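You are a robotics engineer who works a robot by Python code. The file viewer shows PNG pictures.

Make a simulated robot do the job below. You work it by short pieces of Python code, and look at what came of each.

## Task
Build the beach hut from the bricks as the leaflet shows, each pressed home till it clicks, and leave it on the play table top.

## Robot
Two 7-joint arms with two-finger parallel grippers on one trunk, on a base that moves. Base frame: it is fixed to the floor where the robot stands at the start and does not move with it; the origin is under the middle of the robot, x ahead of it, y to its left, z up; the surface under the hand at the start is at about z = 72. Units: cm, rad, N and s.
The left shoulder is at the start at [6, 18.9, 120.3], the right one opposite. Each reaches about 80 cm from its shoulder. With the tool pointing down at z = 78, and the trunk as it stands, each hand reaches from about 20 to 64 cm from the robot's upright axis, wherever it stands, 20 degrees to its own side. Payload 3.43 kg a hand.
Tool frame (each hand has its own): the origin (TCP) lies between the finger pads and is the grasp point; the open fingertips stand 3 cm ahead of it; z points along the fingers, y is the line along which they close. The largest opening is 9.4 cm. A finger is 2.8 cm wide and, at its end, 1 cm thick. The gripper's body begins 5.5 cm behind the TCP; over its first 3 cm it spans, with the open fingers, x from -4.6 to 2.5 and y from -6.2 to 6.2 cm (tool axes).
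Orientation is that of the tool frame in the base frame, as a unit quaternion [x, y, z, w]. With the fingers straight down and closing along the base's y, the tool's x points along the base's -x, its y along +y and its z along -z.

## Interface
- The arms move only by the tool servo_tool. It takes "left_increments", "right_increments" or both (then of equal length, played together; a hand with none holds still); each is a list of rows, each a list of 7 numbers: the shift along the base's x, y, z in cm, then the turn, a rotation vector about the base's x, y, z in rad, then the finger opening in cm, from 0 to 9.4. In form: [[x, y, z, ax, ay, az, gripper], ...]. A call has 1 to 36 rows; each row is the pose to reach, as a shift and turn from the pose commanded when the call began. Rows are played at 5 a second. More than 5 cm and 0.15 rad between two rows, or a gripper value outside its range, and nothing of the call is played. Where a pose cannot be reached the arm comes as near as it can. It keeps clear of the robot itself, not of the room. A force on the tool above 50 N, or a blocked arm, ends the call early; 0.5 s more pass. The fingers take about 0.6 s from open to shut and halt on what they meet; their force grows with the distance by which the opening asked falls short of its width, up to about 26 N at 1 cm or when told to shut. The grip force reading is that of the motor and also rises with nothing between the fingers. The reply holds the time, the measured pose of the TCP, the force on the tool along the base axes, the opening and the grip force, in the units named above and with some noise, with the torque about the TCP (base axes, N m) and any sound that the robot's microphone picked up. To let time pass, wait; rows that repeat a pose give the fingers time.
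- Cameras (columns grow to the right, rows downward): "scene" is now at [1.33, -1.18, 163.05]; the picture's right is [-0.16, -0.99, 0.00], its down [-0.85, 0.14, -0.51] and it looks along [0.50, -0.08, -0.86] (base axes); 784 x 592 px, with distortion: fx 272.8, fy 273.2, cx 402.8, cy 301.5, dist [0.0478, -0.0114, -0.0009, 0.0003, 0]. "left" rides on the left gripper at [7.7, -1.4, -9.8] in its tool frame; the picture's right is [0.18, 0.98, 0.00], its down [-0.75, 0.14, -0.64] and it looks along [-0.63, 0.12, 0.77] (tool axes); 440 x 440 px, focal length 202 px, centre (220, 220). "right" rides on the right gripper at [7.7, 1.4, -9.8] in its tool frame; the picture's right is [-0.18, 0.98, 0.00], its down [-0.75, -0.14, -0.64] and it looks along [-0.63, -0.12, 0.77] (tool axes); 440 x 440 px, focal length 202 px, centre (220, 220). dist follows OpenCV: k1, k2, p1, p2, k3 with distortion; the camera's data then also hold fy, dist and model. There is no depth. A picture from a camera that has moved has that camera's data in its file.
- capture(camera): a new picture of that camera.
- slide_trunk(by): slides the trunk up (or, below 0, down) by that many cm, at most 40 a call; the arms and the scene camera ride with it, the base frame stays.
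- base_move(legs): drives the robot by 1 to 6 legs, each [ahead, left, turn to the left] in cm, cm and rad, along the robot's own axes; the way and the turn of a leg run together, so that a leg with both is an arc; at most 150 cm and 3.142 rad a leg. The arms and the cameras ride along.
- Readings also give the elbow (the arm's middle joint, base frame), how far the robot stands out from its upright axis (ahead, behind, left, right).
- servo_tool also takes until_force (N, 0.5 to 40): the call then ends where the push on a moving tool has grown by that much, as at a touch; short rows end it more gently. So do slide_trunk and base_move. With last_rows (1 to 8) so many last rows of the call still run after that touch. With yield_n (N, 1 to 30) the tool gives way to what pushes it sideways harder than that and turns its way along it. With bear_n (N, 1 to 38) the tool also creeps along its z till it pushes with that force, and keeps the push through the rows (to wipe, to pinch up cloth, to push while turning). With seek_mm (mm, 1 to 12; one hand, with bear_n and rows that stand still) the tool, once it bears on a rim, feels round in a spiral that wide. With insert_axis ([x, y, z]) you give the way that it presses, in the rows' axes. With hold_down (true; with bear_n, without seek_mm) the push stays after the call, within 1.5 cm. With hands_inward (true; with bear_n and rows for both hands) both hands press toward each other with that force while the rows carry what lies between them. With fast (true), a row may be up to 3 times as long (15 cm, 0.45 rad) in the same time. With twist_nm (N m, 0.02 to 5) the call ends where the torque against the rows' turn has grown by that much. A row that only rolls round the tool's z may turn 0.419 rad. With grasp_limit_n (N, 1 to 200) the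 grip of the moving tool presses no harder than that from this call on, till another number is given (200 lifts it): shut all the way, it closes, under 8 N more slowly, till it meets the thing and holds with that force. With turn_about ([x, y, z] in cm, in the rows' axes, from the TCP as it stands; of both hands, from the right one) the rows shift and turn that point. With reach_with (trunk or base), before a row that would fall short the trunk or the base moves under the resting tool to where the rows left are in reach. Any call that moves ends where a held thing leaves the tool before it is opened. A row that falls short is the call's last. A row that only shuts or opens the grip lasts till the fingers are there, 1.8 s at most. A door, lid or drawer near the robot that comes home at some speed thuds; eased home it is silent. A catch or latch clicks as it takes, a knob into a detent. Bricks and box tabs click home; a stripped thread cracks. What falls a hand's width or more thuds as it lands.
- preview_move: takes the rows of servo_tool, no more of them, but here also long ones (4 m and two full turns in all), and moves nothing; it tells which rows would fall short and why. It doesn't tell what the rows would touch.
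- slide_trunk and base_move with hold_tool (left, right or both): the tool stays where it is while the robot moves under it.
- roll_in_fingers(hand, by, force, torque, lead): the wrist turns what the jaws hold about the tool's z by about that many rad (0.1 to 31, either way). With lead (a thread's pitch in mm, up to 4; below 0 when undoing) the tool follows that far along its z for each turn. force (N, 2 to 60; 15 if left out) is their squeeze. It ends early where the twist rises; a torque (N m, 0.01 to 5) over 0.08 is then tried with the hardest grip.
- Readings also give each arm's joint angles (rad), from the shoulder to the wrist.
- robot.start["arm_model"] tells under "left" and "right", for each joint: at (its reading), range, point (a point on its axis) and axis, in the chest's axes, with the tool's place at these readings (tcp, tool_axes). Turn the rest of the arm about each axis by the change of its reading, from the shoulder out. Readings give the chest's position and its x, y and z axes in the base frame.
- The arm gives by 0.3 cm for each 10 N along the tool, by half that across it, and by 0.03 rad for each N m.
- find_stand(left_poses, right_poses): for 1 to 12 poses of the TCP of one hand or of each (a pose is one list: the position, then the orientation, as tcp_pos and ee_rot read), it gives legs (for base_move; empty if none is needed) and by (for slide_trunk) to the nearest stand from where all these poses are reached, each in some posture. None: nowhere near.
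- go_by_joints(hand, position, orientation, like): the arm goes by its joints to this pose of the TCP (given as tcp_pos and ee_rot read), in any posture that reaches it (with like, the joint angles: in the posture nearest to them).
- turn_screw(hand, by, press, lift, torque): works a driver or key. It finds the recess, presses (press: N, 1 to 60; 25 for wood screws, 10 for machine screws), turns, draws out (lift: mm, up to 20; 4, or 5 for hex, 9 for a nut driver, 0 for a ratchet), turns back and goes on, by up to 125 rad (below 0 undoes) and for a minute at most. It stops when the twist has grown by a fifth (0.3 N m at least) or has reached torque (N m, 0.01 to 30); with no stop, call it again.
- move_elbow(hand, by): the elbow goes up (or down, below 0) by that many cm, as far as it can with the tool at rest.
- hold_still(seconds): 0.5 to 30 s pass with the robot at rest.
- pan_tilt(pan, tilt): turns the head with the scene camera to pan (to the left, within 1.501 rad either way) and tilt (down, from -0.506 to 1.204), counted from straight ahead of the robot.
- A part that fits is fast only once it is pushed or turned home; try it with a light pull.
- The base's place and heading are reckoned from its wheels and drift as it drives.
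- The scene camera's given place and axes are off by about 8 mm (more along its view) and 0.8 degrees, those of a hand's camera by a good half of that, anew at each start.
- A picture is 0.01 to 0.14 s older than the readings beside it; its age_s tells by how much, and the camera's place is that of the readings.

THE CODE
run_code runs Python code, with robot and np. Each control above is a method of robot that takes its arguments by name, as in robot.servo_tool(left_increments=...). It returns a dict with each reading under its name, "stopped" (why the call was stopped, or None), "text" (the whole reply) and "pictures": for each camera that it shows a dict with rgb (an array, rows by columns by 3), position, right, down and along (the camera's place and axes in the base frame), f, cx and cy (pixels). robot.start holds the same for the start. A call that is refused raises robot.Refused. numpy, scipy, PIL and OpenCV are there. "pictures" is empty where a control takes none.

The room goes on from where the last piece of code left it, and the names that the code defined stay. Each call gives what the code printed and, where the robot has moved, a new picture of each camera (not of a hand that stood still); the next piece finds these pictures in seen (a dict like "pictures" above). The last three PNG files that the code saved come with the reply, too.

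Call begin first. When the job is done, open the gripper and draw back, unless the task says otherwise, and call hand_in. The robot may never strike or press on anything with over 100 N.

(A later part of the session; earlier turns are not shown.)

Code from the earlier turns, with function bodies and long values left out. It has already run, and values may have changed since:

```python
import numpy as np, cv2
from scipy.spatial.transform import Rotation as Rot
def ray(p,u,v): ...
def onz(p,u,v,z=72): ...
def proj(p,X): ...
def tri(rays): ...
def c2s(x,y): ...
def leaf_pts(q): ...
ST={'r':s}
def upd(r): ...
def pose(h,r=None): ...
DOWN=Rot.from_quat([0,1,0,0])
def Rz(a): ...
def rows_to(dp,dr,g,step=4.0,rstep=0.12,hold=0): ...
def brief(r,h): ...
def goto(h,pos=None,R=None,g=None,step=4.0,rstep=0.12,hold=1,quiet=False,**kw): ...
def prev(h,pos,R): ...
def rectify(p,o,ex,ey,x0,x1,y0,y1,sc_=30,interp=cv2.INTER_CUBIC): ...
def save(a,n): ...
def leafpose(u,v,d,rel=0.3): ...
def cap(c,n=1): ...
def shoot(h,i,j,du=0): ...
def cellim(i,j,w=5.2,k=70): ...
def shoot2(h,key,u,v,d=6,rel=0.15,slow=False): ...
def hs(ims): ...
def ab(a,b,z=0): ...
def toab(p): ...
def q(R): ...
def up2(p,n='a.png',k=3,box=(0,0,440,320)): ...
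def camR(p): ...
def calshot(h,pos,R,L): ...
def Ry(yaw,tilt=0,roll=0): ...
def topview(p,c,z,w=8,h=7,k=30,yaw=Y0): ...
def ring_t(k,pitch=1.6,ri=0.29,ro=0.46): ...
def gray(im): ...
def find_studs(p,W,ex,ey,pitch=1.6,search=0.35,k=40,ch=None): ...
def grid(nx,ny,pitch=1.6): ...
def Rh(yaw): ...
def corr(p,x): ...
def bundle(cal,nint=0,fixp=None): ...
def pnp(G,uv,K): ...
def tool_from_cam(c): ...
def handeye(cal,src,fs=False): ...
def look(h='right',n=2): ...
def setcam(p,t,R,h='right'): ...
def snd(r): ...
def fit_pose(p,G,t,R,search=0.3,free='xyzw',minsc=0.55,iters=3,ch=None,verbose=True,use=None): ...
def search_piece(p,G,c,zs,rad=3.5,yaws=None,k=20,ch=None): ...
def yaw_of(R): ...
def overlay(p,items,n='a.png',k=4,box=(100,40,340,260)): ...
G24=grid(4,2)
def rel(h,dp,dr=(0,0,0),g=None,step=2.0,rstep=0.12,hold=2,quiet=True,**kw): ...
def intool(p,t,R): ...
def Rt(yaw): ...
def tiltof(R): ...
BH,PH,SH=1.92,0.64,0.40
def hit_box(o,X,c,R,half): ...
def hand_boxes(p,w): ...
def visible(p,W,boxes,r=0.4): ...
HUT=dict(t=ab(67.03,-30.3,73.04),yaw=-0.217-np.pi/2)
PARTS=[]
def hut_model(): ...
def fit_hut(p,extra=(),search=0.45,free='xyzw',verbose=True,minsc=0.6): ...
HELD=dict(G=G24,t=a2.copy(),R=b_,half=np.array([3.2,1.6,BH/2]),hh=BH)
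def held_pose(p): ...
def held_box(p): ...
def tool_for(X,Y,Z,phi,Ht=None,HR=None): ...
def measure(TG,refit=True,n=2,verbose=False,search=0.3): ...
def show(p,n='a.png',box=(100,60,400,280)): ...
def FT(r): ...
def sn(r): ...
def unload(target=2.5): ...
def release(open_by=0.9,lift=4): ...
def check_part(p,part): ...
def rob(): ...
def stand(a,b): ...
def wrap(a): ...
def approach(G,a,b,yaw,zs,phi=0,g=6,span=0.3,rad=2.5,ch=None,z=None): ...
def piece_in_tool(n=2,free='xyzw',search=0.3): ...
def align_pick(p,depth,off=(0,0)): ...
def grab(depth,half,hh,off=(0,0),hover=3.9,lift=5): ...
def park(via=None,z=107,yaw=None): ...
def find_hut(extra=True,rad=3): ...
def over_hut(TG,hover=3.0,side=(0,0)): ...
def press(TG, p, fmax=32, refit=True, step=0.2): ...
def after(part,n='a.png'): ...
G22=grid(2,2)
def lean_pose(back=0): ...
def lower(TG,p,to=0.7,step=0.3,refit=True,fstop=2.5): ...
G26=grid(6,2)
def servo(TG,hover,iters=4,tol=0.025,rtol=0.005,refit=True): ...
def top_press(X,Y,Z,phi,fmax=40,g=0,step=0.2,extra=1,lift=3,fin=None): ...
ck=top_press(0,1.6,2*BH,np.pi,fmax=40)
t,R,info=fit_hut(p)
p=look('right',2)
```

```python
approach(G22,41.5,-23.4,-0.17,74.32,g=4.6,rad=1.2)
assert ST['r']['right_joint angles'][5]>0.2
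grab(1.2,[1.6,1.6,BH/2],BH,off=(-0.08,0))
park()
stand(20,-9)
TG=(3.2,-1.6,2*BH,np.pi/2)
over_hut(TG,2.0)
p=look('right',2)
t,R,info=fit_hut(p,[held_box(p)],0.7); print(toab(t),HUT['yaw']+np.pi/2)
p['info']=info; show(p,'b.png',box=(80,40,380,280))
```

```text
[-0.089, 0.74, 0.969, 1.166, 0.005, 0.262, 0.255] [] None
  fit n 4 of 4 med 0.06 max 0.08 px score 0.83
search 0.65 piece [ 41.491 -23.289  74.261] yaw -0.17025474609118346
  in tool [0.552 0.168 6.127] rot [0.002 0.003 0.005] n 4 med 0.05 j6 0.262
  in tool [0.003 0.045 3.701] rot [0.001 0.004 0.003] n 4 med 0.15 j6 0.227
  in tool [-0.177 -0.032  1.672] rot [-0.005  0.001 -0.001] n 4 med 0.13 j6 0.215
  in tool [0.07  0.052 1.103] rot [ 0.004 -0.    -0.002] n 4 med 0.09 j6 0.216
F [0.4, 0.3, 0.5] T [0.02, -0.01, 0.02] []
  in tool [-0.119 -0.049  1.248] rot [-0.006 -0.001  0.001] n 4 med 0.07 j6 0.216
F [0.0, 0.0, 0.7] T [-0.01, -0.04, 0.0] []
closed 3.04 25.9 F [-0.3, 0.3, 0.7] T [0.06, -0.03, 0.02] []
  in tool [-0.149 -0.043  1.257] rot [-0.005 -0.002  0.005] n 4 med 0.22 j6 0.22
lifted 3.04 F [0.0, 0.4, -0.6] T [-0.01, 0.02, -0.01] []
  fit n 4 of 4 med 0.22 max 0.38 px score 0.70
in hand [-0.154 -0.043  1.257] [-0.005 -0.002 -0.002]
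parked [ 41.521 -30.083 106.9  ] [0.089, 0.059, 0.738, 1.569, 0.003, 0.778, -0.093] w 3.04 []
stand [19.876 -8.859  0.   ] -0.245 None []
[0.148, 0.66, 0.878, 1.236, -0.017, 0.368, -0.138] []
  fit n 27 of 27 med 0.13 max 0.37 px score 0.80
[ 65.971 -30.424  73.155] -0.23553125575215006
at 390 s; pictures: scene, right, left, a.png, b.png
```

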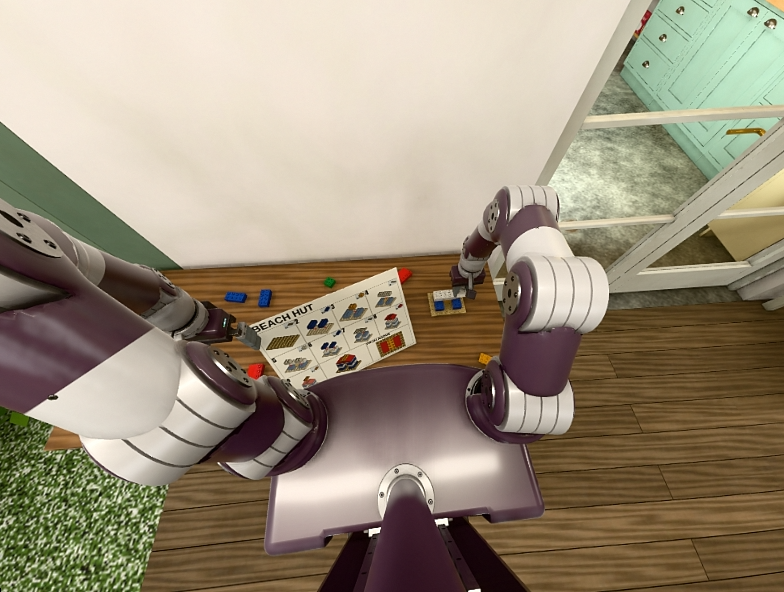

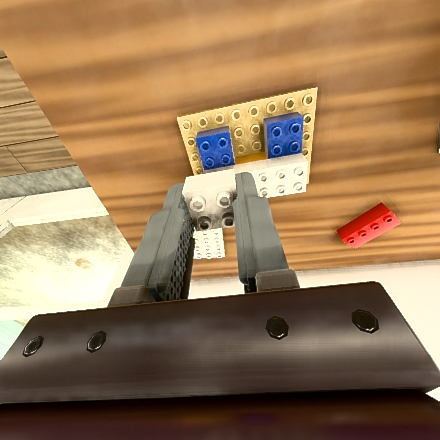

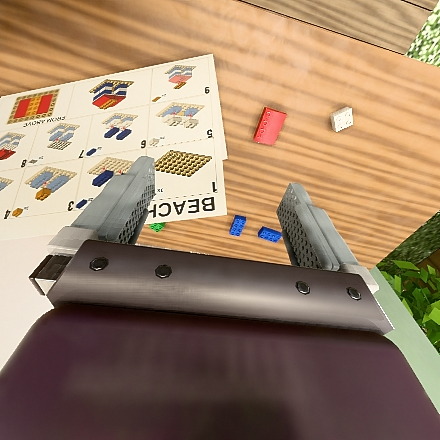

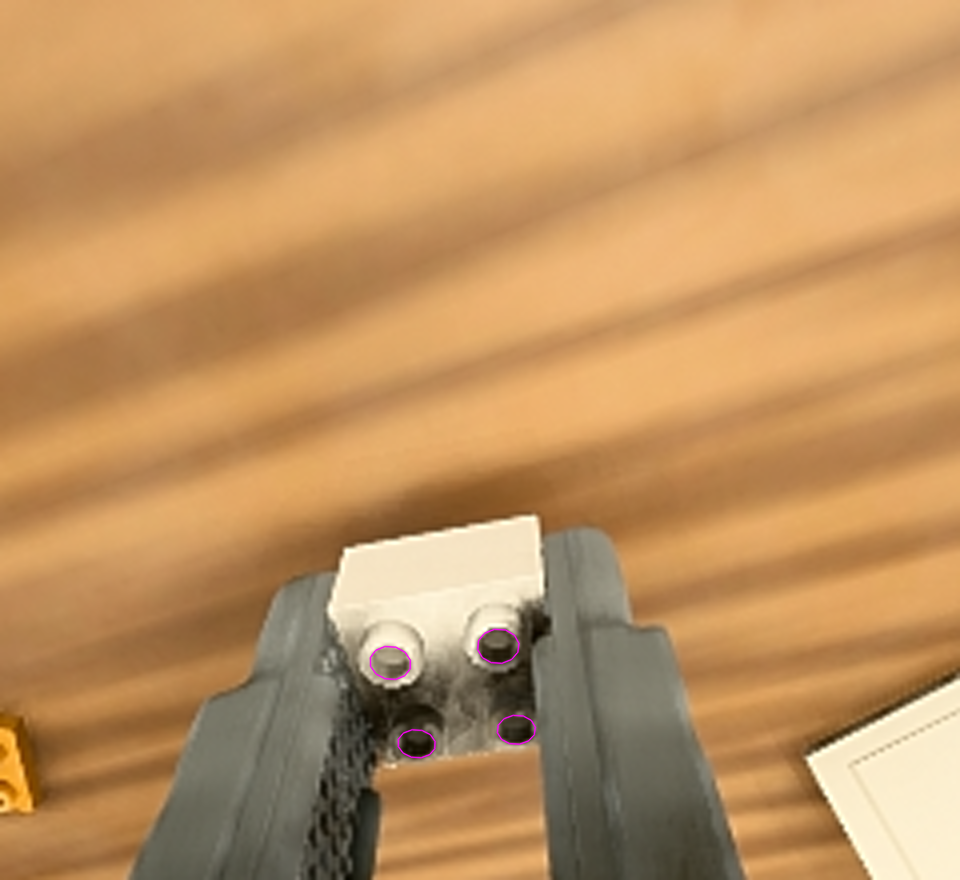

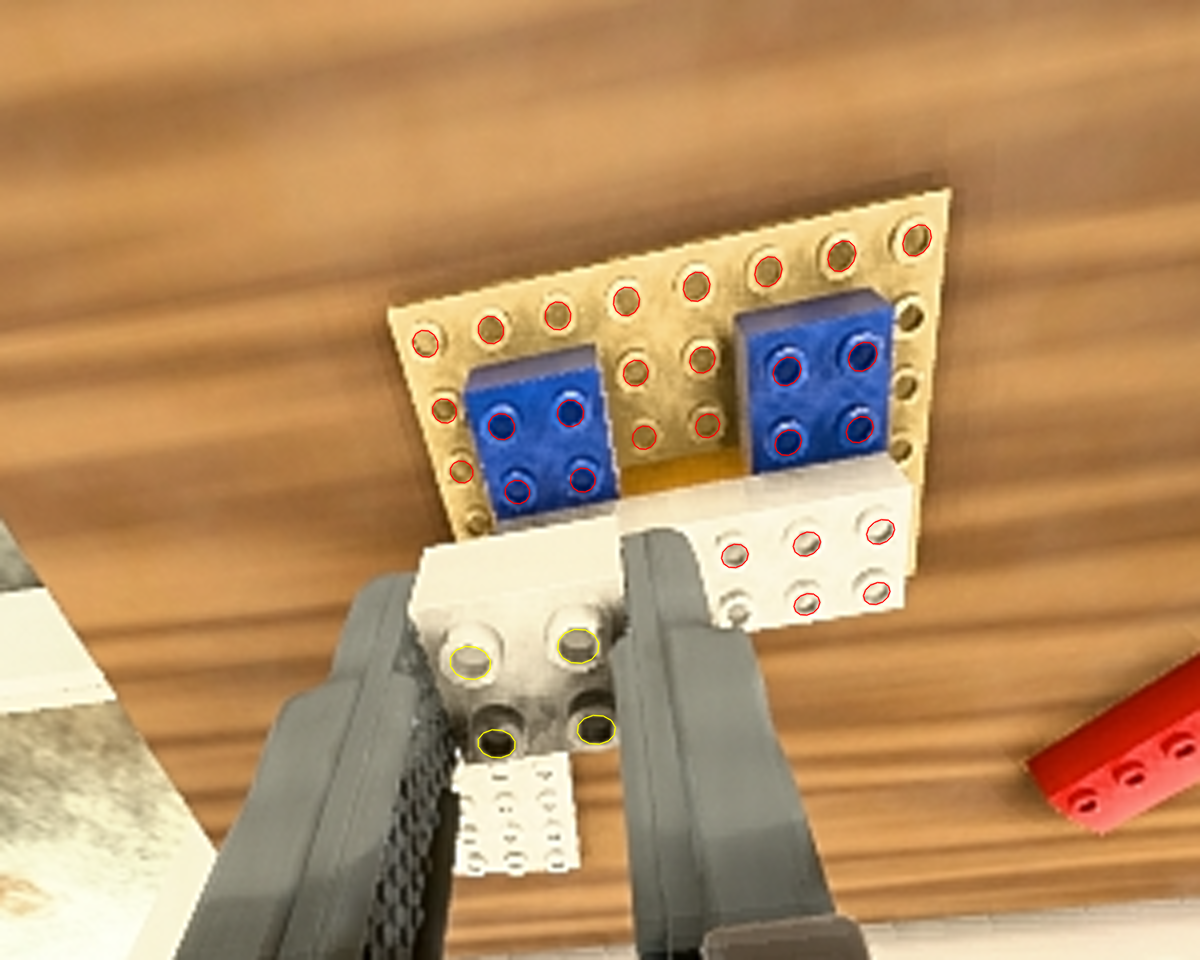

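```python
def place_beside(TG,dx,dy,fmax=26):
    T2=(TG[0]+dx,TG[1]+dy,TG[2],TG[3])
    p=servo(T2,3.0,2,tol=0.1,rtol=0.012)
    p=servo(T2,0.85,2,tol=0.1,rtol=0.008)
    p=servo(TG,0.75,6,tol=0.03,rtol=0.006)
    return press(TG,p,fmax=fmax)
p,ok=place_beside(TG,0,-0.3); print(ok)
if ok:
    release(0.8)
    after(('white22R',3.2,-1.6,2*BH,2,2,BH,G22))
else: show(p)
```

```text
err [-0.072  0.58   6.94 ] rot [-0.002  0.001 -0.002] hutn 27 med 0.13 | inhand d [-0.011  0.004  0.018] yaw 0.0047 n 3
err [-0.025 -0.157  2.951] rot [-0.002  0.001 -0.002] hutn 20 med 0.11 | inhand d [-0.015  0.003  0.023] yaw 0.0051 n 3
err [0.017 0.079 2.968] rot [-0.001  0.001 -0.002] hutn 20 med 0.12 | inhand d [-0.024 -0.     0.035] yaw 0.0046 n 3
err [0.017 0.079 2.968] rot [-0.001  0.001 -0.002] hutn 20 med 0.12 | inhand d [-0.024 -0.     0.035] yaw 0.0046 n 3
err [-0.023  0.068  0.904] rot [-0.001  0.001 -0.001] hutn 19 med 0.13 | inhand d [-0.02   0.001  0.032] yaw 0.0048 n 3
err [-0.023 -0.232  0.904] rot [-0.001  0.001 -0.001] hutn 19 med 0.13 | inhand d [-0.02   0.001  0.032] yaw 0.0047 n 3
err [ 0.076 -0.066  0.734] rot [-0.002  0.001 -0.002] hutn 19 med 0.14 | inhand d [-0.017  0.002  0.029] yaw 0.0047 n 3
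err [-0.032  0.03   0.745] rot [-0.002  0.    -0.002] hutn 19 med 0.11 | inhand d [-0.019  0.001  0.031] yaw 0.0050 n 3
err [-0.032  0.029  0.745] rot [-0.002  0.    -0.002] hutn 19 med 0.10 | inhand d [-0.015  0.002  0.027] yaw 0.0047 n 3
err [-0.032 -0.057  0.772] rot [-0.002  0.001 -0.002] hutn 19 med 0.10 | inhand d [-0.019  0.001  0.031] yaw 0.0047 n 3
err [ 0.046 -0.003  0.697] rot [-0.002  0.002 -0.002] hutn 19 med 0.11 | inhand d [-0.016  0.002  0.027] yaw 0.0050 n 3
err [ 0.009 -0.035  0.821] rot [-0.002  0.001 -0.002] hutn 20 med 0.11 | inhand d [-0.017  0.002  0.028] yaw 0.0054 n 3
F [0.2, -0.2, -0.5] T [0.0, 0.0, 0.02] []
err [-0.004  0.033  0.534] rot [-0.002  0.    -0.002] hutn 19 med 0.10 | inhand d [-0.017  0.002  0.028] yaw 0.0050 n 3
F [0.4, 0.9, 0.0] T [0.01, 0.0, 0.0] []
err [0.003 0.04  0.343] rot [-0.001  0.002 -0.001] hutn 21 med 0.13 | inhand d [-0.016  0.003  0.027] yaw 0.0054 n 3
F [-0.4, -0.1, 4.0] T [-0.03, 0.03, 0.03] []
err [0.001 0.047 0.288] rot [-0.002  0.001 -0.002] hutn 21 med 0.11 | inhand d [-0.013  0.004  0.024] yaw 0.0051 n 3
F [-1.7, -1.4, 8.6] T [-0.01, 0.03, 0.01] []
err [-0.     0.041  0.26 ] rot [-0.003  0.    -0.002] hutn 21 med 0.11 | inhand d [-0.005  0.007  0.014] yaw 0.0048 n 3
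F [-1.1, 2.5, 8.7] T [0.03, 0.06, 0.02] []
err [0.005 0.038 0.099] rot [-0.    -0.001 -0.003] hutn 21 med 0.10 | inhand d [-0.009  0.004  0.017] yaw 0.0042 n 3
F [0.0, -0.9, 10.5] T [0.03, 0.07, 0.0] ['heard: click']
err [ 0.     0.041 -0.027] rot [-0.003 -0.001 -0.002] hutn 21 med 0.10 | inhand d [-0.014  0.003  0.026] yaw 0.0052 n 3
True
  unload F [-1.2, -0.3, 4.1] T [-0.02, -0.02, 0.01] []
  unload F [-0.7, 1.8, 4.7] T [-0.04, -0.02, 0.03] []
  unload F [-0.3, -0.1, 1.5] T [-0.02, 0.02, 0.0] []
  open 3.84 F [0.3, -0.5, -0.1] T [0.04, 0.04, 0.02] []
  lift F [-0.1, -0.2, -0.5] T [-0.01, -0.03, -0.01] []
  fit n 27 of 27 med 0.14 max 0.28 px score 0.83
[ 65.932 -30.523  73.076] -0.23610029417429645
  check white22R off [-0.01  -0.012  0.033] yaw 0.0058 n 4 med 0.11
at 409 s; pictures: scene, right, a.png
```

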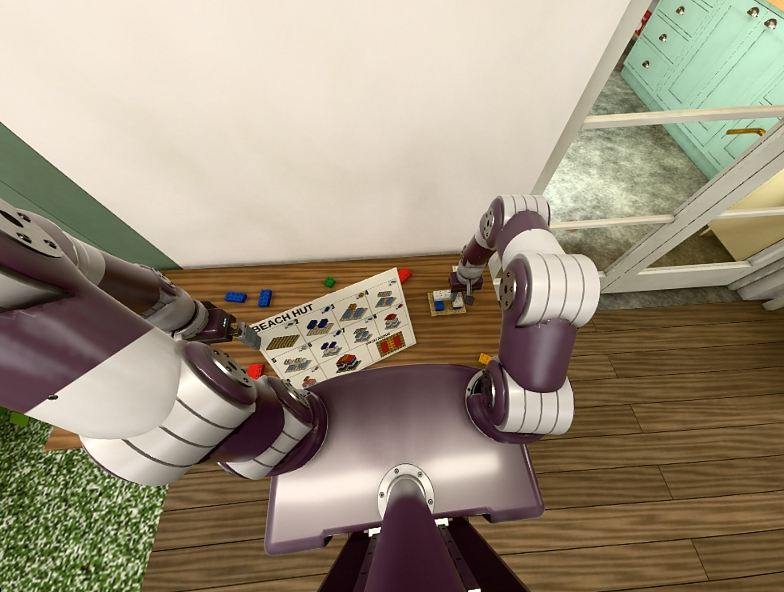

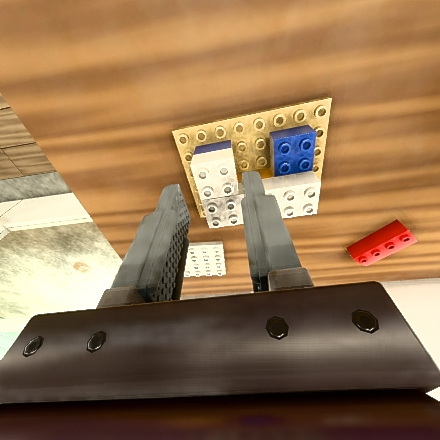

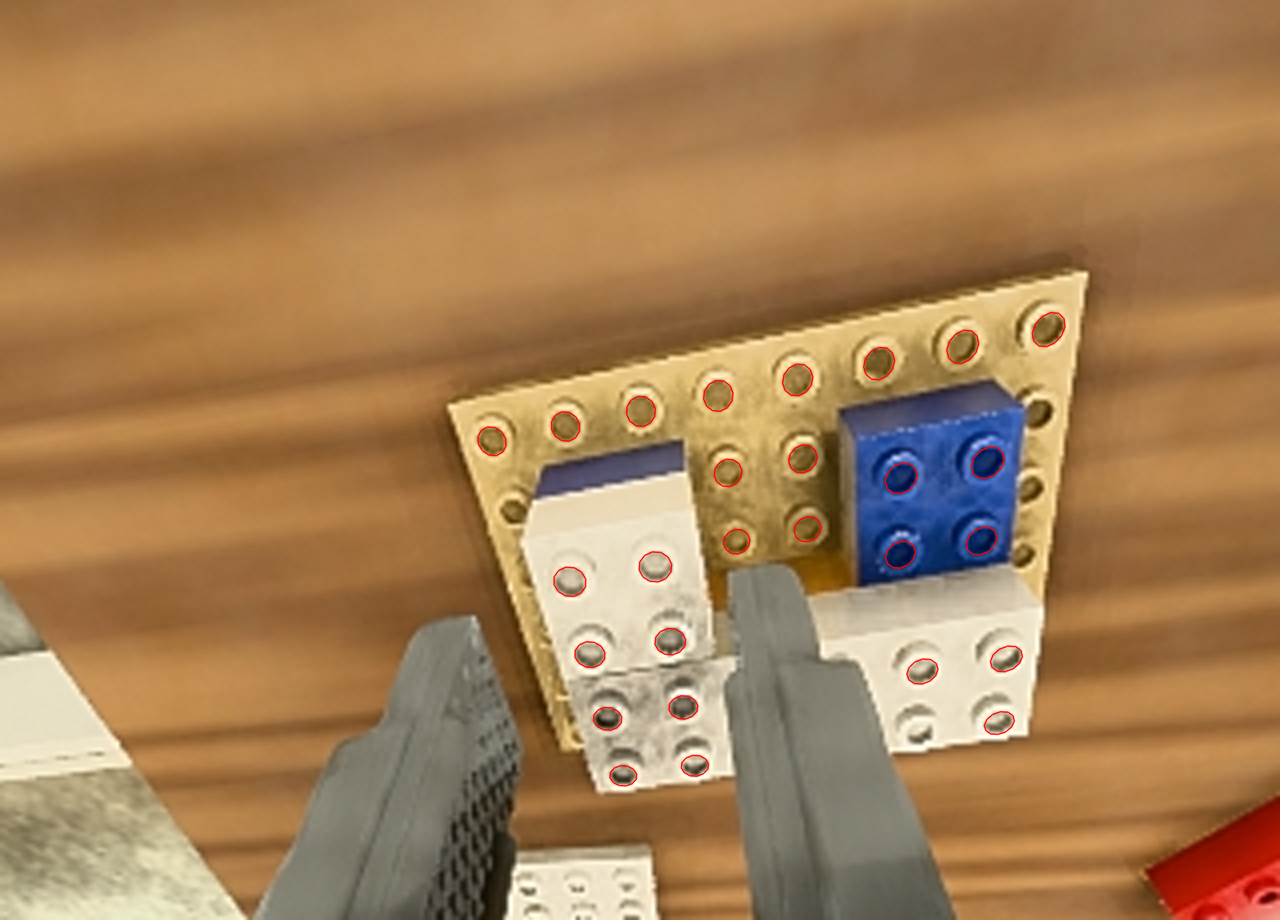

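```python
park()
stand(-3,54)
r=goto('right',ab(42,46,95),Ry(0),g=7,step=3)
p=look('right',2)
save(topview(p,ab(44,42),74,w=16,h=10,k=30),'b.png')
```

```text
parked [ 61.869 -31.115 106.92 ] [0.094, 0.068, 0.709, 1.604, 0.002, 0.759, -0.101] w 3.84 []
stand [-2.587 54.703  0.   ] -0.261 None []
right p [51.88 34.4  95.06] rv [ 0.004  0.002 -0.239] F [-0.3, -0.9, -0.1] T [-0.02, 0.0, -0.03] w 6.96 gf 0.1 stop None
at 418 s; pictures: scene, right, left, b.png
```

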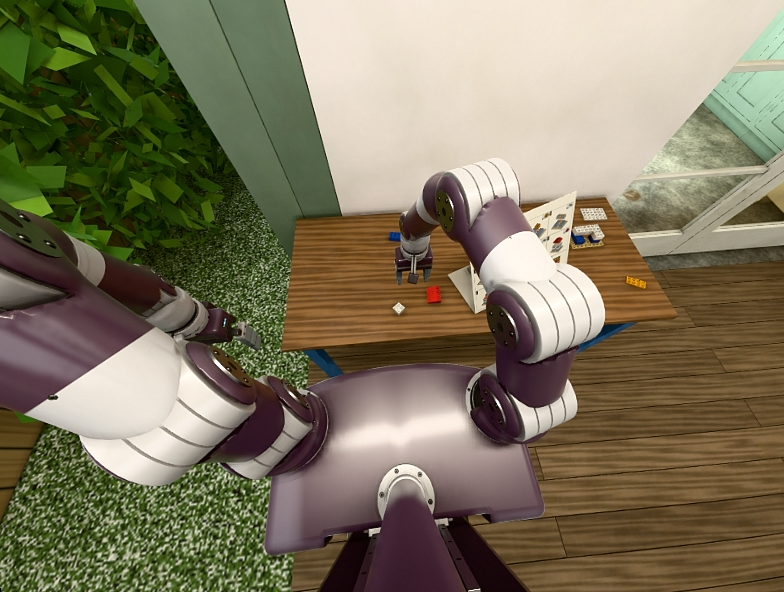

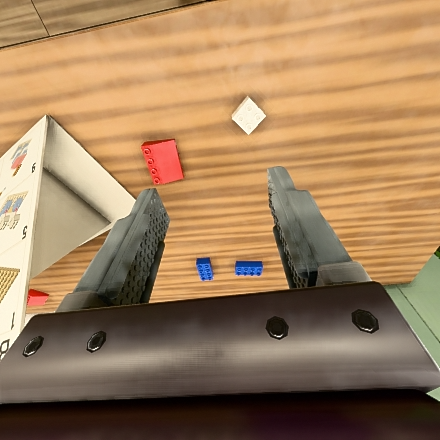

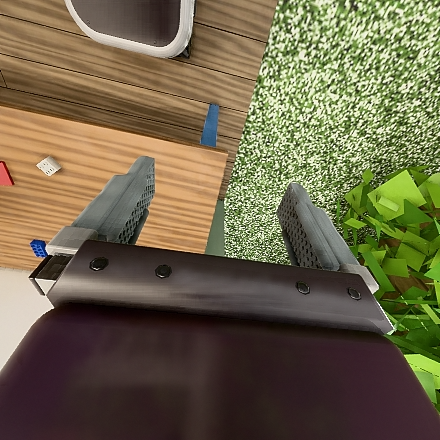

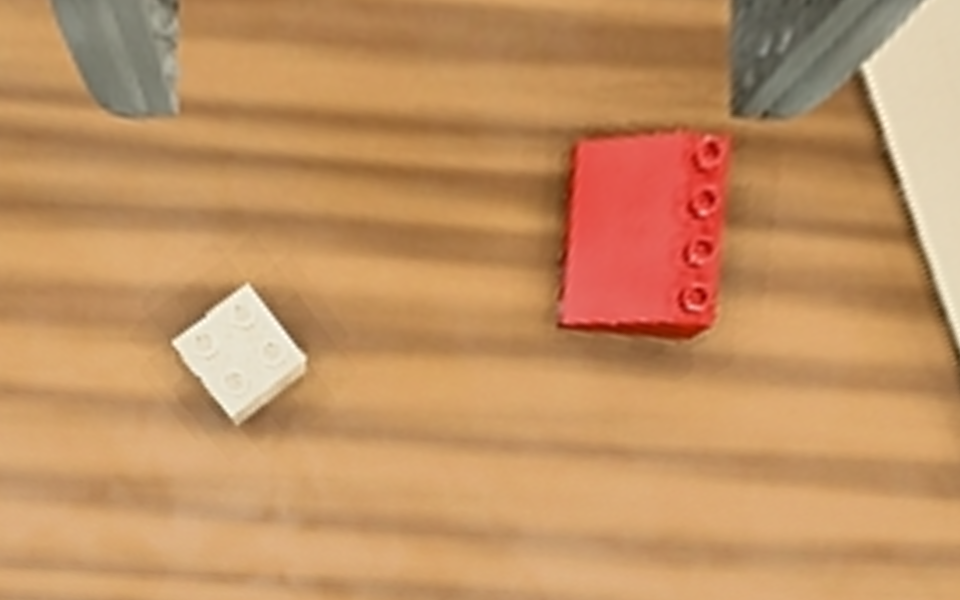

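```python
approach(G22,42.4,50.05,0.68,74.32,g=4.6,rad=1.2)
assert ST['r']['right_joint angles'][5]>0.2
grab(1.2,[1.6,1.6,BH/2],BH,off=(-0.08,0))
park()
stand(20,-9)
TG=(-3.2,-1.6,2*BH,np.pi/2)
over_hut(TG,2.0)
p=look('right',2)
t,R,info=fit_hut(p,[held_box(p)],0.7); print(toab(t),HUT['yaw']+np.pi/2)
p['info']=info; show(p,'b.png',box=(60,40,360,280))
```

```text
[-0.374, 0.923, 0.747, 1.056, 0.0, 0.414, -0.325] [] None
  fit n 4 of 4 med 0.11 max 0.16 px score 0.80
search 0.63 piece [42.227 50.001 74.404] yaw 0.6669305797518909
  in tool [0.559 0.118 6.264] rot [ 0.001 -0.     0.011] n 4 med 0.10 j6 0.414
  in tool [-0.164 -0.037  3.991] rot [-0.    -0.     0.003] n 4 med 0.06 j6 0.379
  in tool [-0.005 -0.027  1.39 ] rot [ 0.    -0.     0.007] n 4 med 0.15 j6 0.372
  in tool [-0.064 -0.02   1.285] rot [-0.001 -0.002 -0.01 ] n 4 med 0.14 j6 0.372
F [0.6, -0.9, 0.8] T [-0.02, -0.02, 0.0] []
  in tool [-0.111 -0.013  1.202] rot [ 0.004  0.002 -0.002] n 4 med 0.15 j6 0.367
F [0.2, -0.5, 0.2] T [0.0, -0.01, 0.01] []
closed 3.08 25.8 F [0.1, 0.7, 1.5] T [0.06, 0.01, -0.01] []
  in tool [-0.209 -0.052  1.27 ] rot [ 0.005  0.001 -0.021] n 3 med 0.19 j6 0.37
lifted 3.08 F [-0.2, -0.3, -0.3] T [0.02, 0.01, 0.0] []
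  fit n 3 of 4 med 0.16 max 0.29 px score 0.76
in hand [-0.212 -0.049  1.279] [ 0.005  0.001 -0.021]
parked [ 38.499  31.741 106.61 ] [0.086, 0.082, 0.682, 1.642, -0.007, 0.728, -0.08] w 3.08 []
stand [ 19.939 -10.254   0.   ] -0.268 None []
[-0.079, 0.696, 0.81, 1.279, 0.016, 0.354, 0.051] []
  fit n 21 of 24 med 0.07 max 0.26 px score 0.85
[ 65.376 -30.118  73.065] -0.2449668356940251
at 438 s; pictures: scene, right, left, a.png, b.png
```

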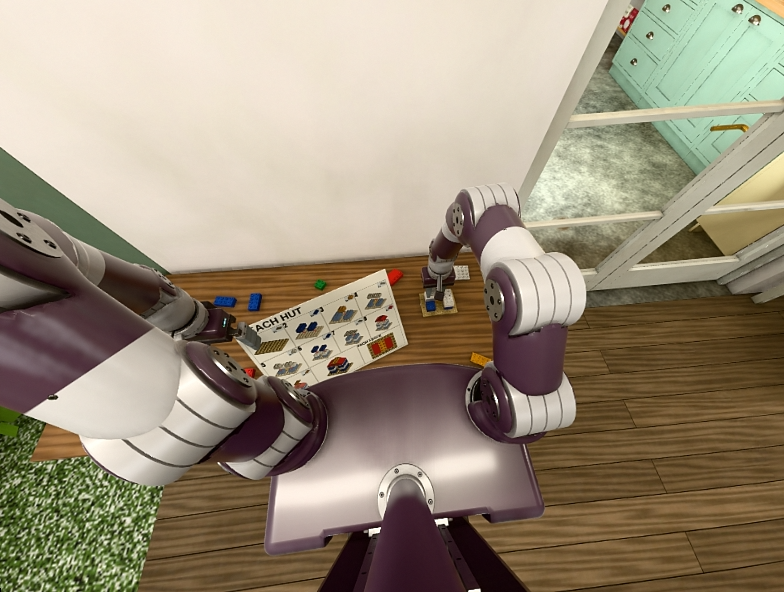

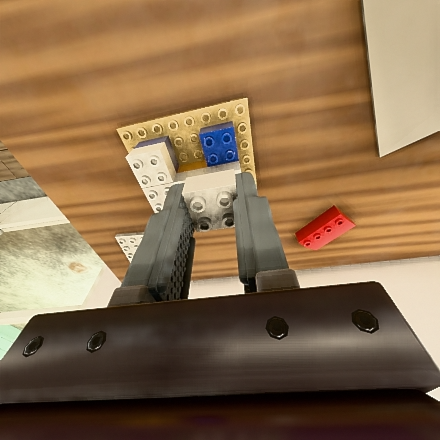

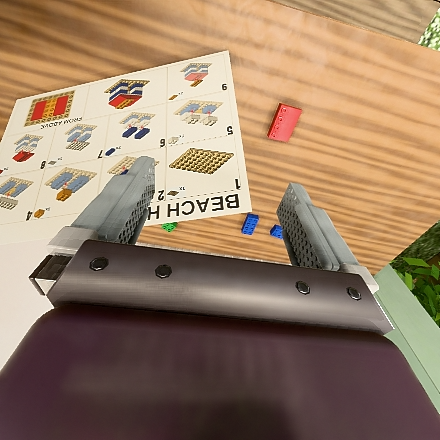

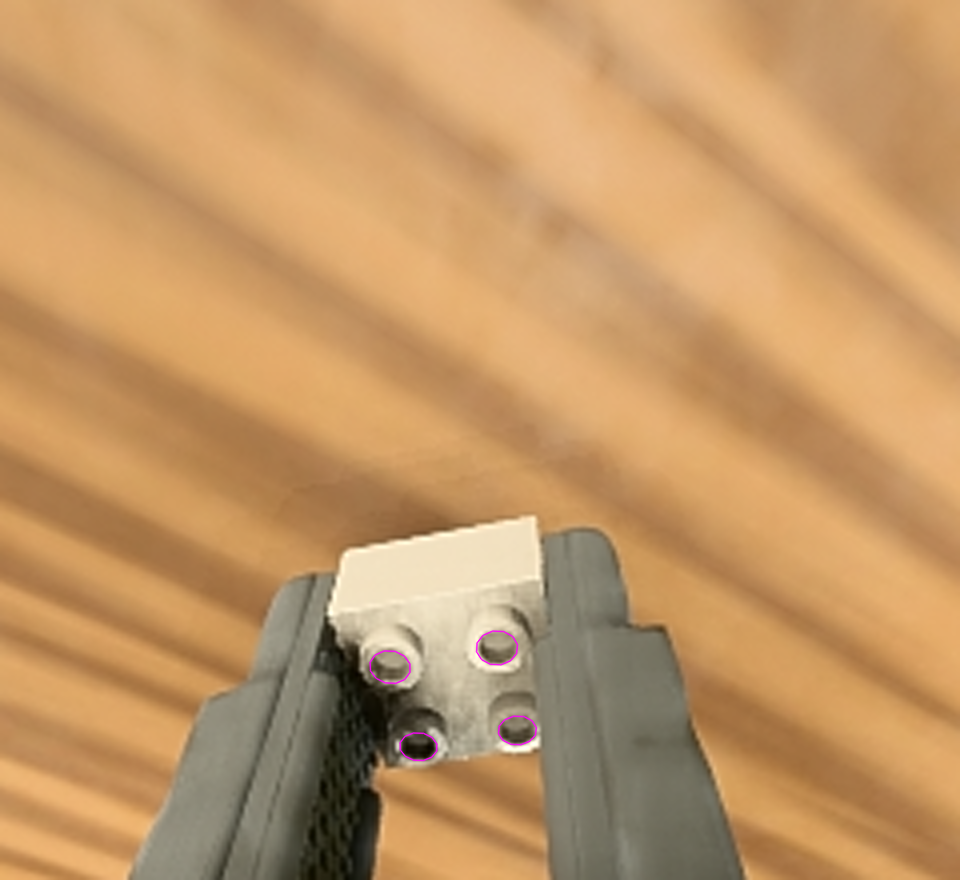

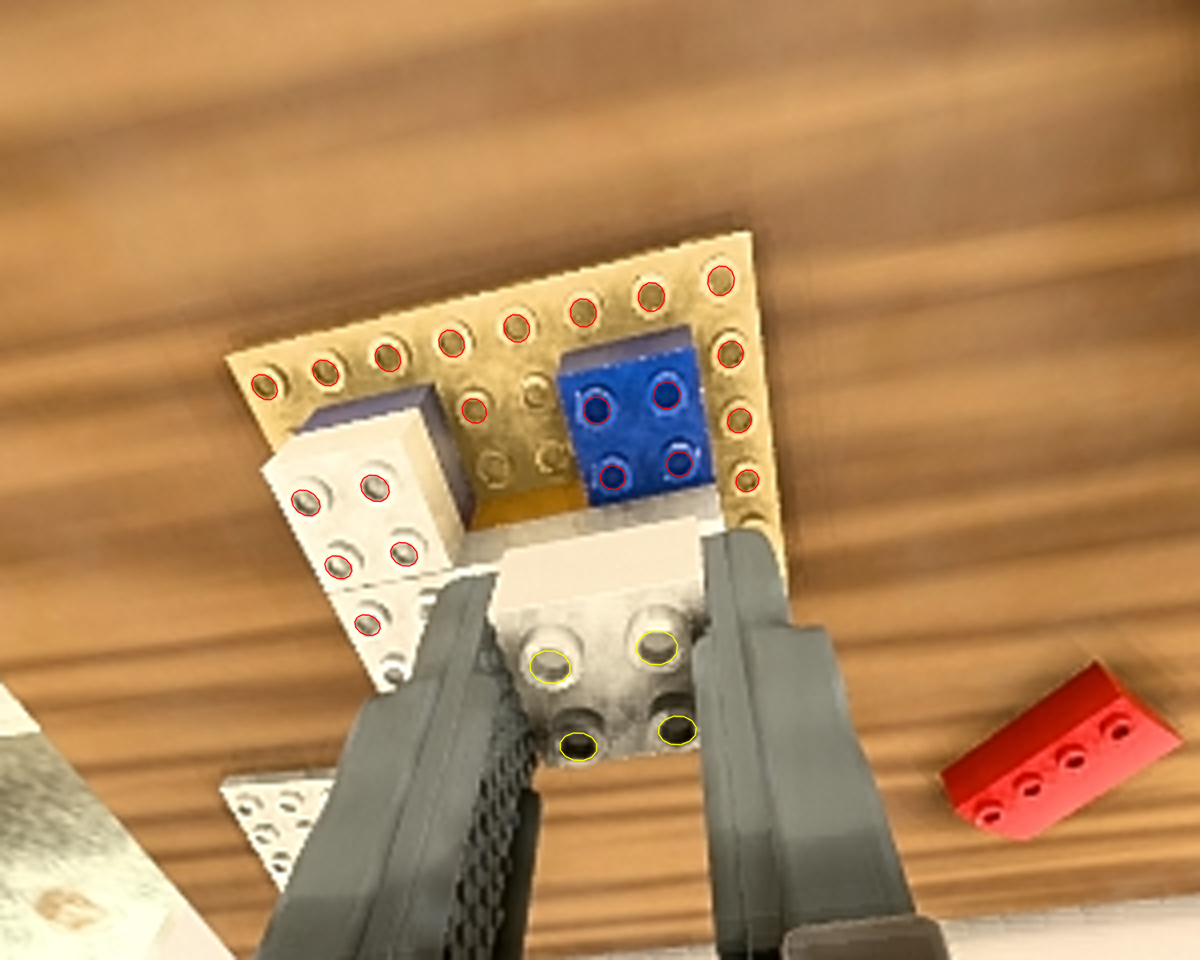

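```python
HELD['t']=np.array([-0.165,-0.04,1.23]); HELD['R']=Rot.from_rotvec([0.004,0.001,-0.017])*DOWN.inv()
p,ok=place_beside(TG,0,-0.3); print(ok)
if ok:
    release(0.8)
    after(('white22L',-3.2,-1.6,2*BH,2,2,BH,G22))
else: show(p)
```

```text
err [0.486 0.906 6.892] rot [0.003 0.002 0.002] hutn 21 med 0.07 | inhand d [ 0.02   0.025 -0.037] yaw 0.0163 n 3
err [-0.175 -0.07   2.997] rot [0.002 0.002 0.002] hutn 14 med 0.16 | inhand d [ 0.012  0.028 -0.026] yaw 0.0193 n 3
err [ 0.067 -0.034  2.93 ] rot [0.003 0.003 0.002] hutn 14 med 0.15 | inhand d [ 0.019  0.028 -0.035] yaw 0.0170 n 3
err [ 0.067 -0.034  2.93 ] rot [0.003 0.003 0.002] hutn 14 med 0.15 | inhand d [ 0.019  0.028 -0.035] yaw 0.0170 n 3
err [ 0.094 -0.108  0.856] rot [0.002 0.002 0.002] hutn 16 med 0.19 | inhand d [ 0.024  0.029 -0.039] yaw 0.0160 n 3
err [ 0.058 -0.028  0.882] rot [0.002 0.001 0.002] hutn 15 med 0.13 | inhand d [ 0.026  0.028 -0.04 ] yaw 0.0140 n 3
err [ 0.058 -0.328  0.882] rot [0.002 0.001 0.002] hutn 15 med 0.13 | inhand d [ 0.026  0.028 -0.041] yaw 0.0142 n 3
err [-0.056  0.039  0.771] rot [0.002 0.002 0.001] hutn 16 med 0.12 | inhand d [ 0.026  0.028 -0.042] yaw 0.0153 n 3
err [-0.059  0.041  0.768] rot [0.002 0.002 0.002] hutn 16 med 0.11 | inhand d [ 0.025  0.029 -0.041] yaw 0.0153 n 3
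err [ 0.04  -0.029  0.715] rot [0.002 0.002 0.002] hutn 15 med 0.16 | inhand d [ 0.027  0.028 -0.04 ] yaw 0.0148 n 3
err [-0.01  -0.043  0.736] rot [0.002 0.003 0.001] hutn 15 med 0.14 | inhand d [ 0.027  0.028 -0.041] yaw 0.0150 n 3
err [-0.042  0.034  0.755] rot [0.002 0.002 0.002] hutn 16 med 0.13 | inhand d [ 0.032  0.03  -0.047] yaw 0.0166 n 3
err [-0.041  0.035  0.757] rot [0.002 0.002 0.002] hutn 16 med 0.13 | inhand d [ 0.033  0.03  -0.049] yaw 0.0167 n 3
F [-0.5, 0.4, 0.4] T [0.02, 0.0, 0.0] []
err [ 0.099 -0.021  0.586] rot [0.001 0.001 0.002] hutn 15 med 0.14 | inhand d [ 0.031  0.029 -0.045] yaw 0.0159 n 3
F [-0.2, -1.0, 0.7] T [0.0, 0.02, 0.0] []
err [0.005 0.038 0.343] rot [0.003 0.003 0.008] hutn 16 med 0.20 | inhand d [ 0.033  0.031 -0.048] yaw 0.0162 n 3
F [0.8, 1.4, 5.3] T [0.02, -0.02, 0.02] []
err [0.016 0.041 0.283] rot [0.002 0.    0.013] hutn 17 med 0.13 | inhand d [ 0.03   0.03  -0.044] yaw 0.0154 n 3
F [-1.4, 1.8, 10.4] T [0.01, 0.04, 0.01] []
err [0.014 0.042 0.254] rot [ 0.002 -0.     0.013] hutn 17 med 0.14 | inhand d [ 0.031  0.029 -0.045] yaw 0.0152 n 3
F [-0.7, 2.2, 10.6] T [-0.01, 0.02, 0.02] []
err [0.013 0.048 0.172] rot [0.001 0.002 0.013] hutn 18 med 0.15 | inhand d [ 0.035  0.031 -0.052] yaw 0.0162 n 3
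F [-0.3, 0.6, 11.1] T [0.0, -0.02, 0.07] ['heard: click']
err [ 0.013  0.045 -0.043] rot [-0.001 -0.001  0.012] hutn 18 med 0.18 | inhand d [ 0.034  0.028 -0.052] yaw 0.0178 n 3
True
  unload F [-0.2, 0.2, 2.0] T [-0.04, -0.14, 0.05] []
  open 3.85 F [0.2, -0.6, -0.5] T [0.01, 0.02, -0.04] []
  lift F [-0.7, -0.4, -0.7] T [-0.03, -0.03, 0.0] []
  fit n 23 of 24 med 0.13 max 0.41 px score 0.85
[ 65.392 -30.094  73.033] -0.2567157695479545
  check white22L off [ 0.004  0.018 -0.011] yaw -0.0027 n 4 med 0.13
at 458 s; pictures: scene, right, a.png
```

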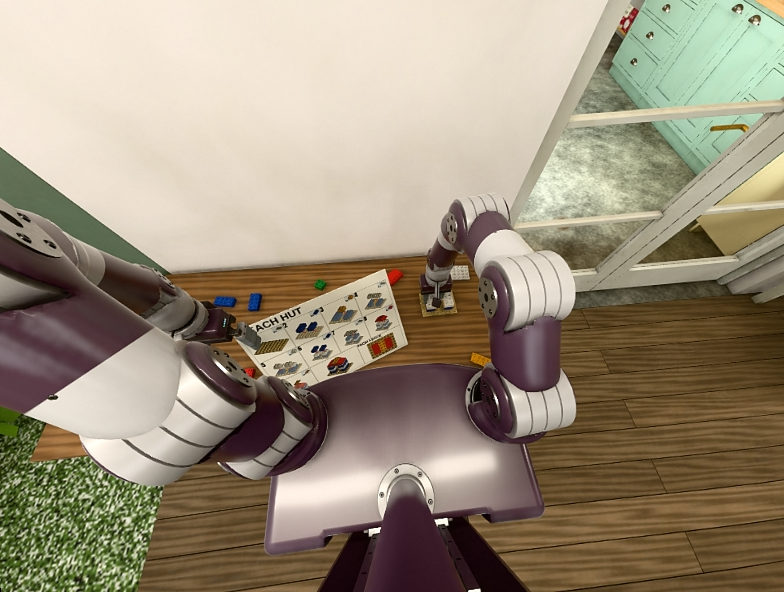

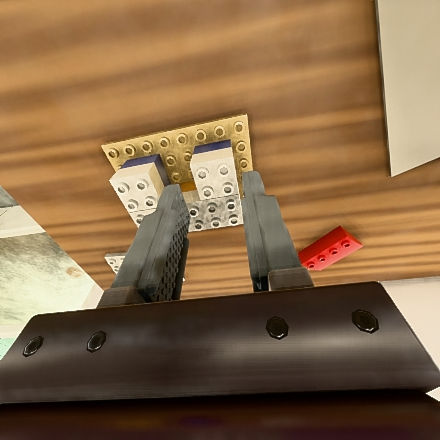

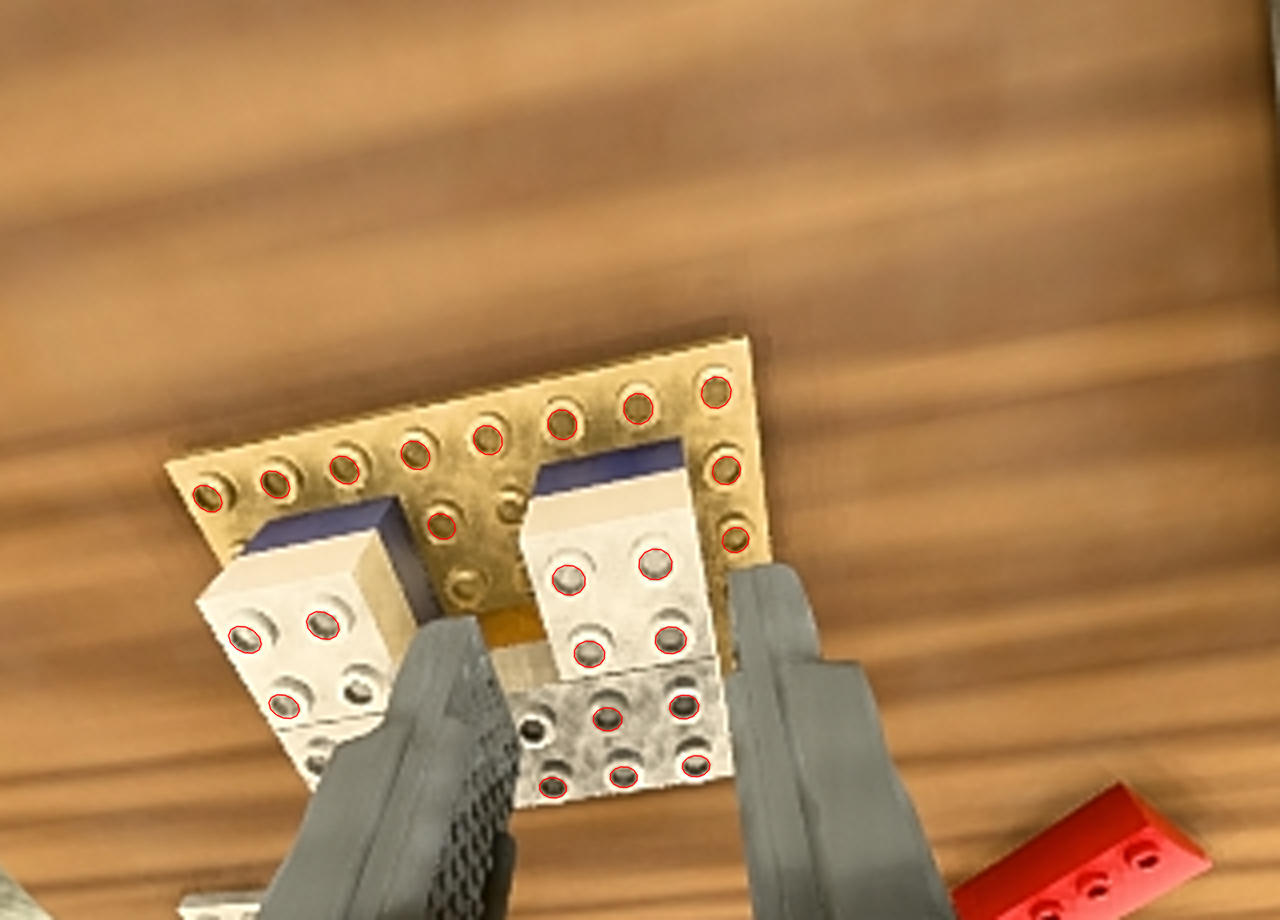

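```python
park()
stand(25,53)
approach(G24,74.6,36.3,-0.05,74.32,g=4.6);
```

```text
parked [ 61.301 -33.252 106.85 ] [0.075, 0.11, 0.646, 1.639, -0.003, 0.744, -0.08] w 3.85 []
stand [25.929 53.363  0.   ] -0.283 None []
[-0.098, 1.002, 0.649, 1.033, -0.002, 0.452, 0.112] [] None
  fit n 8 of 8 med 0.07 max 0.15 px score 0.90
search 0.82 piece [74.737 36.558 74.431] yaw -0.0742300371644008
at 468 s; pictures: scene, right, left, a.png
```

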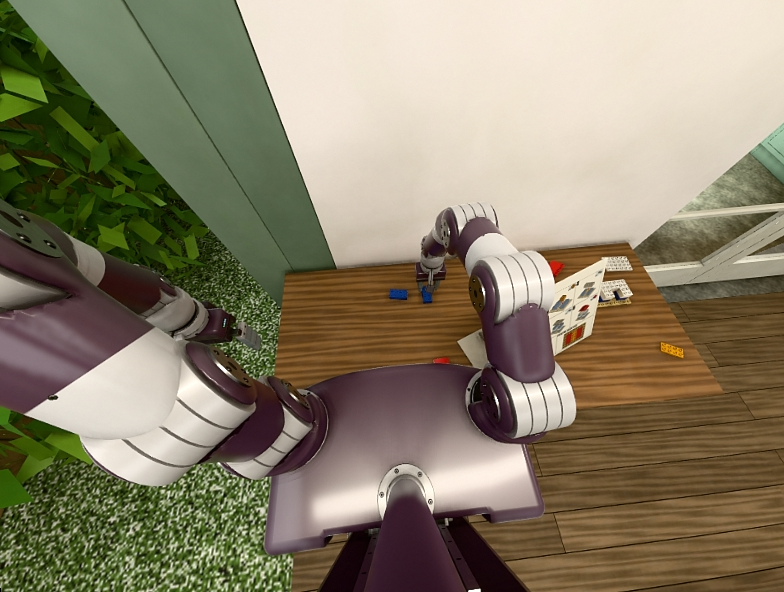

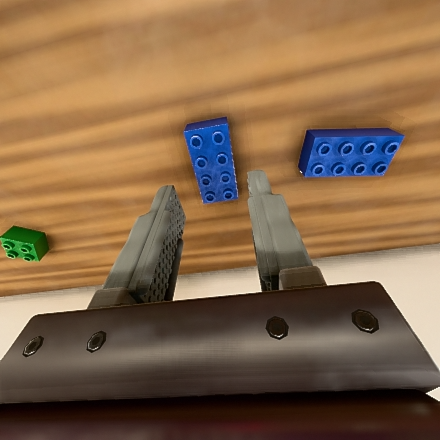

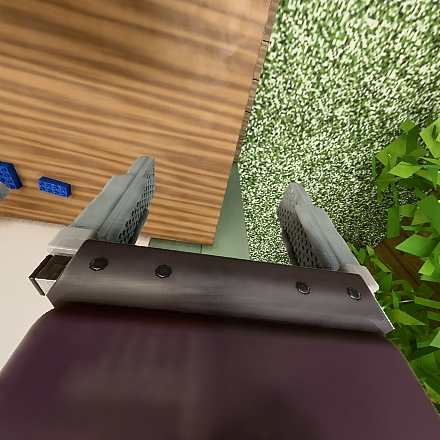

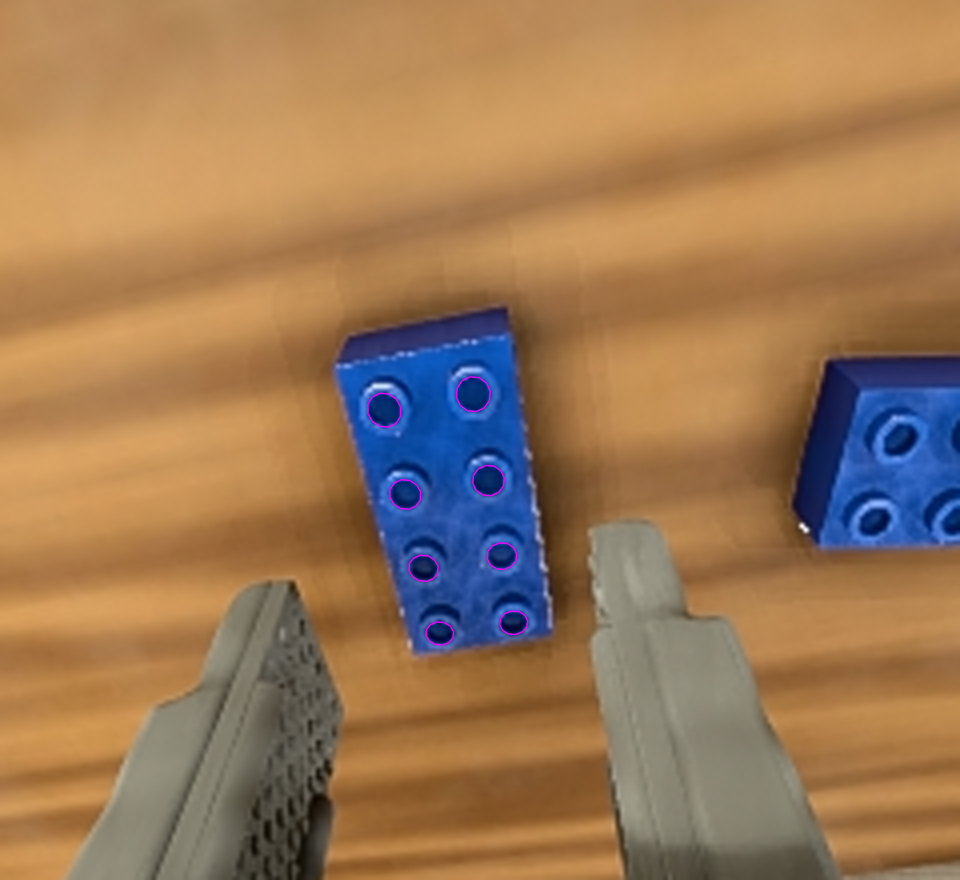

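```python
def stand(a,b,head=-0.265):
    assert pose('right')[0][2]>104 and pose('left')[0][2]>104
    c,h=rob(); legs=[]
    if abs(head-h)>0.015: legs.append([0,0,float(head-h)]); h=head
    d=Rz(-h).apply(ab(a,b)-c); legs.append([float(d[0]),float(d[1]),0.0])
    r=upd(robot.base_move(legs=legs))
    print('stand',toab(rob()[0]),rob()[1],r['stopped'],sn(r)); return r
def relocate(p,extra):
    """robust re-find of the hut: try several starts, keep the one with most studs"""
    t0,y0=HUT['t'].copy(),HUT['yaw']; res=[]
    for dx in (0,-0.8,0.8):
        for dy in (0,-0.8,0.8):
            HUT['t']=t0+[dx,dy,0]; HUT['t'][2]=73.05; HUT['yaw']=y0
            try:
                t,R,info=fit_hut(p,extra,0.5,verbose=False)
                res.append((info['n']/(1+(info['med']/0.4)**2),t,yaw_of(R),info))
            except Exception as e: pass
    res.sort(key=lambda x:-x[0]); _,t,y,info=res[0]; HUT['t']=t; HUT['yaw']=y
    print('hut',toab(t),y+np.pi/2,'moved',t-t0,'n',info['n'],'med %.2f'%info['med'],[round(r[0],1) for r in res])
    p['info']=info
grab(1.38,[3.2,1.6,BH/2],BH)
park()
stand(19,-9)
TG=(3.2,0,3*BH,np.pi/2)
over_hut(TG,1.0)
p=look('right',2); relocate(p,[held_box(p)])
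show(p,'b.png',box=(80,40,380,280))
```

```text
in tool [ 0.254 -0.105  6.152] rot [0.    0.004 0.019] n 8 med 0.06 j6 0.452
  in tool [-0.1    0.116  3.938] rot [-0.002  0.002  0.007] n 8 med 0.09 j6 0.431
  in tool [0.096 0.032 1.77 ] rot [ 0.006 -0.002 -0.005] n 8 med 0.08 j6 0.436
  in tool [-0.004 -0.034  1.392] rot [-0.004 -0.003 -0.004] n 8 med 0.09 j6 0.436
F [0.3, 0.1, -0.7] T [0.0, 0.02, 0.02] []
closed 3.05 26.1 F [0.3, -0.2, -0.2] T [-0.02, 0.02, 0.0] []
  in tool [-0.024 -0.041  1.396] rot [-0.005 -0.005  0.002] n 8 med 0.21 j6 0.44
lifted 3.05 F [0.2, -0.5, -0.2] T [0.02, 0.0, 0.0] []
  fit n 8 of 8 med 0.16 max 0.70 px score 0.79
in hand [-0.018 -0.041  1.391] [-0.005 -0.005  0.003]
parked [ 67.071  29.622 106.97 ] [0.084, 0.131, 0.625, 1.641, 0.0, 0.745, -0.089] w 3.05 []
stand [18.649 -8.14   0.   ] -0.283 None []
[0.099, 0.756, 0.707, 1.248, -0.014, 0.435, -0.117] []
too few studs [0.375 0.347 0.427 0.487 0.428 0.337 0.494 0.46  0.395 0.475 0.357 0.    0.32  0.    0.395 0.    0.    0.342 0.621 0.31  0.    0.312 0.   ]
too few studs [0.    0.    0.    0.    0.    0.    0.    0.    0.435 0.    0.    0.    0.424 0.    0.    0.    0.407 0.357 0.    0.406 0.    0.    0.    0.
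 0.   ]
too few studs [0.456 0.433 0.41  0.434 0.396 0.38  0.    0.    0.487 0.438 0.    0.452 0.    0.51  0.    0.    0.    0.    0.716 0.    0.43  0.    0.   ]
too few studs [0.464 0.456 0.432 0.41  0.433 0.    0.38  0.    0.    0.    0.545 0.    0.    0.    0.511 0.    0.    0.    0.    0.    0.485 0.477 0.    0.
 0.478 0.    0.   ]
too few studs [0.    0.    0.    0.    0.    0.    0.    0.    0.    0.    0.343 0.418 0.    0.    0.    0.    0.    0.    0.    0.    0.   ]
too few studs [0.438 0.376 0.347 0.    0.488 0.    0.    0.    0.548 0.396 0.19  0.    0.    0.    0.    0.    0.    0.    0.    0.    0.406 0.    0.422 0.
 0.415 0.   ]
hut [ 65.788 -30.109  73.075] -0.2604582376701752 moved [ 0.381 -0.109  0.041] n 23 med 0.14 [20.5, 20.4, 12.3]
at 485 s; pictures: scene, right, left, a.png, b.png
```

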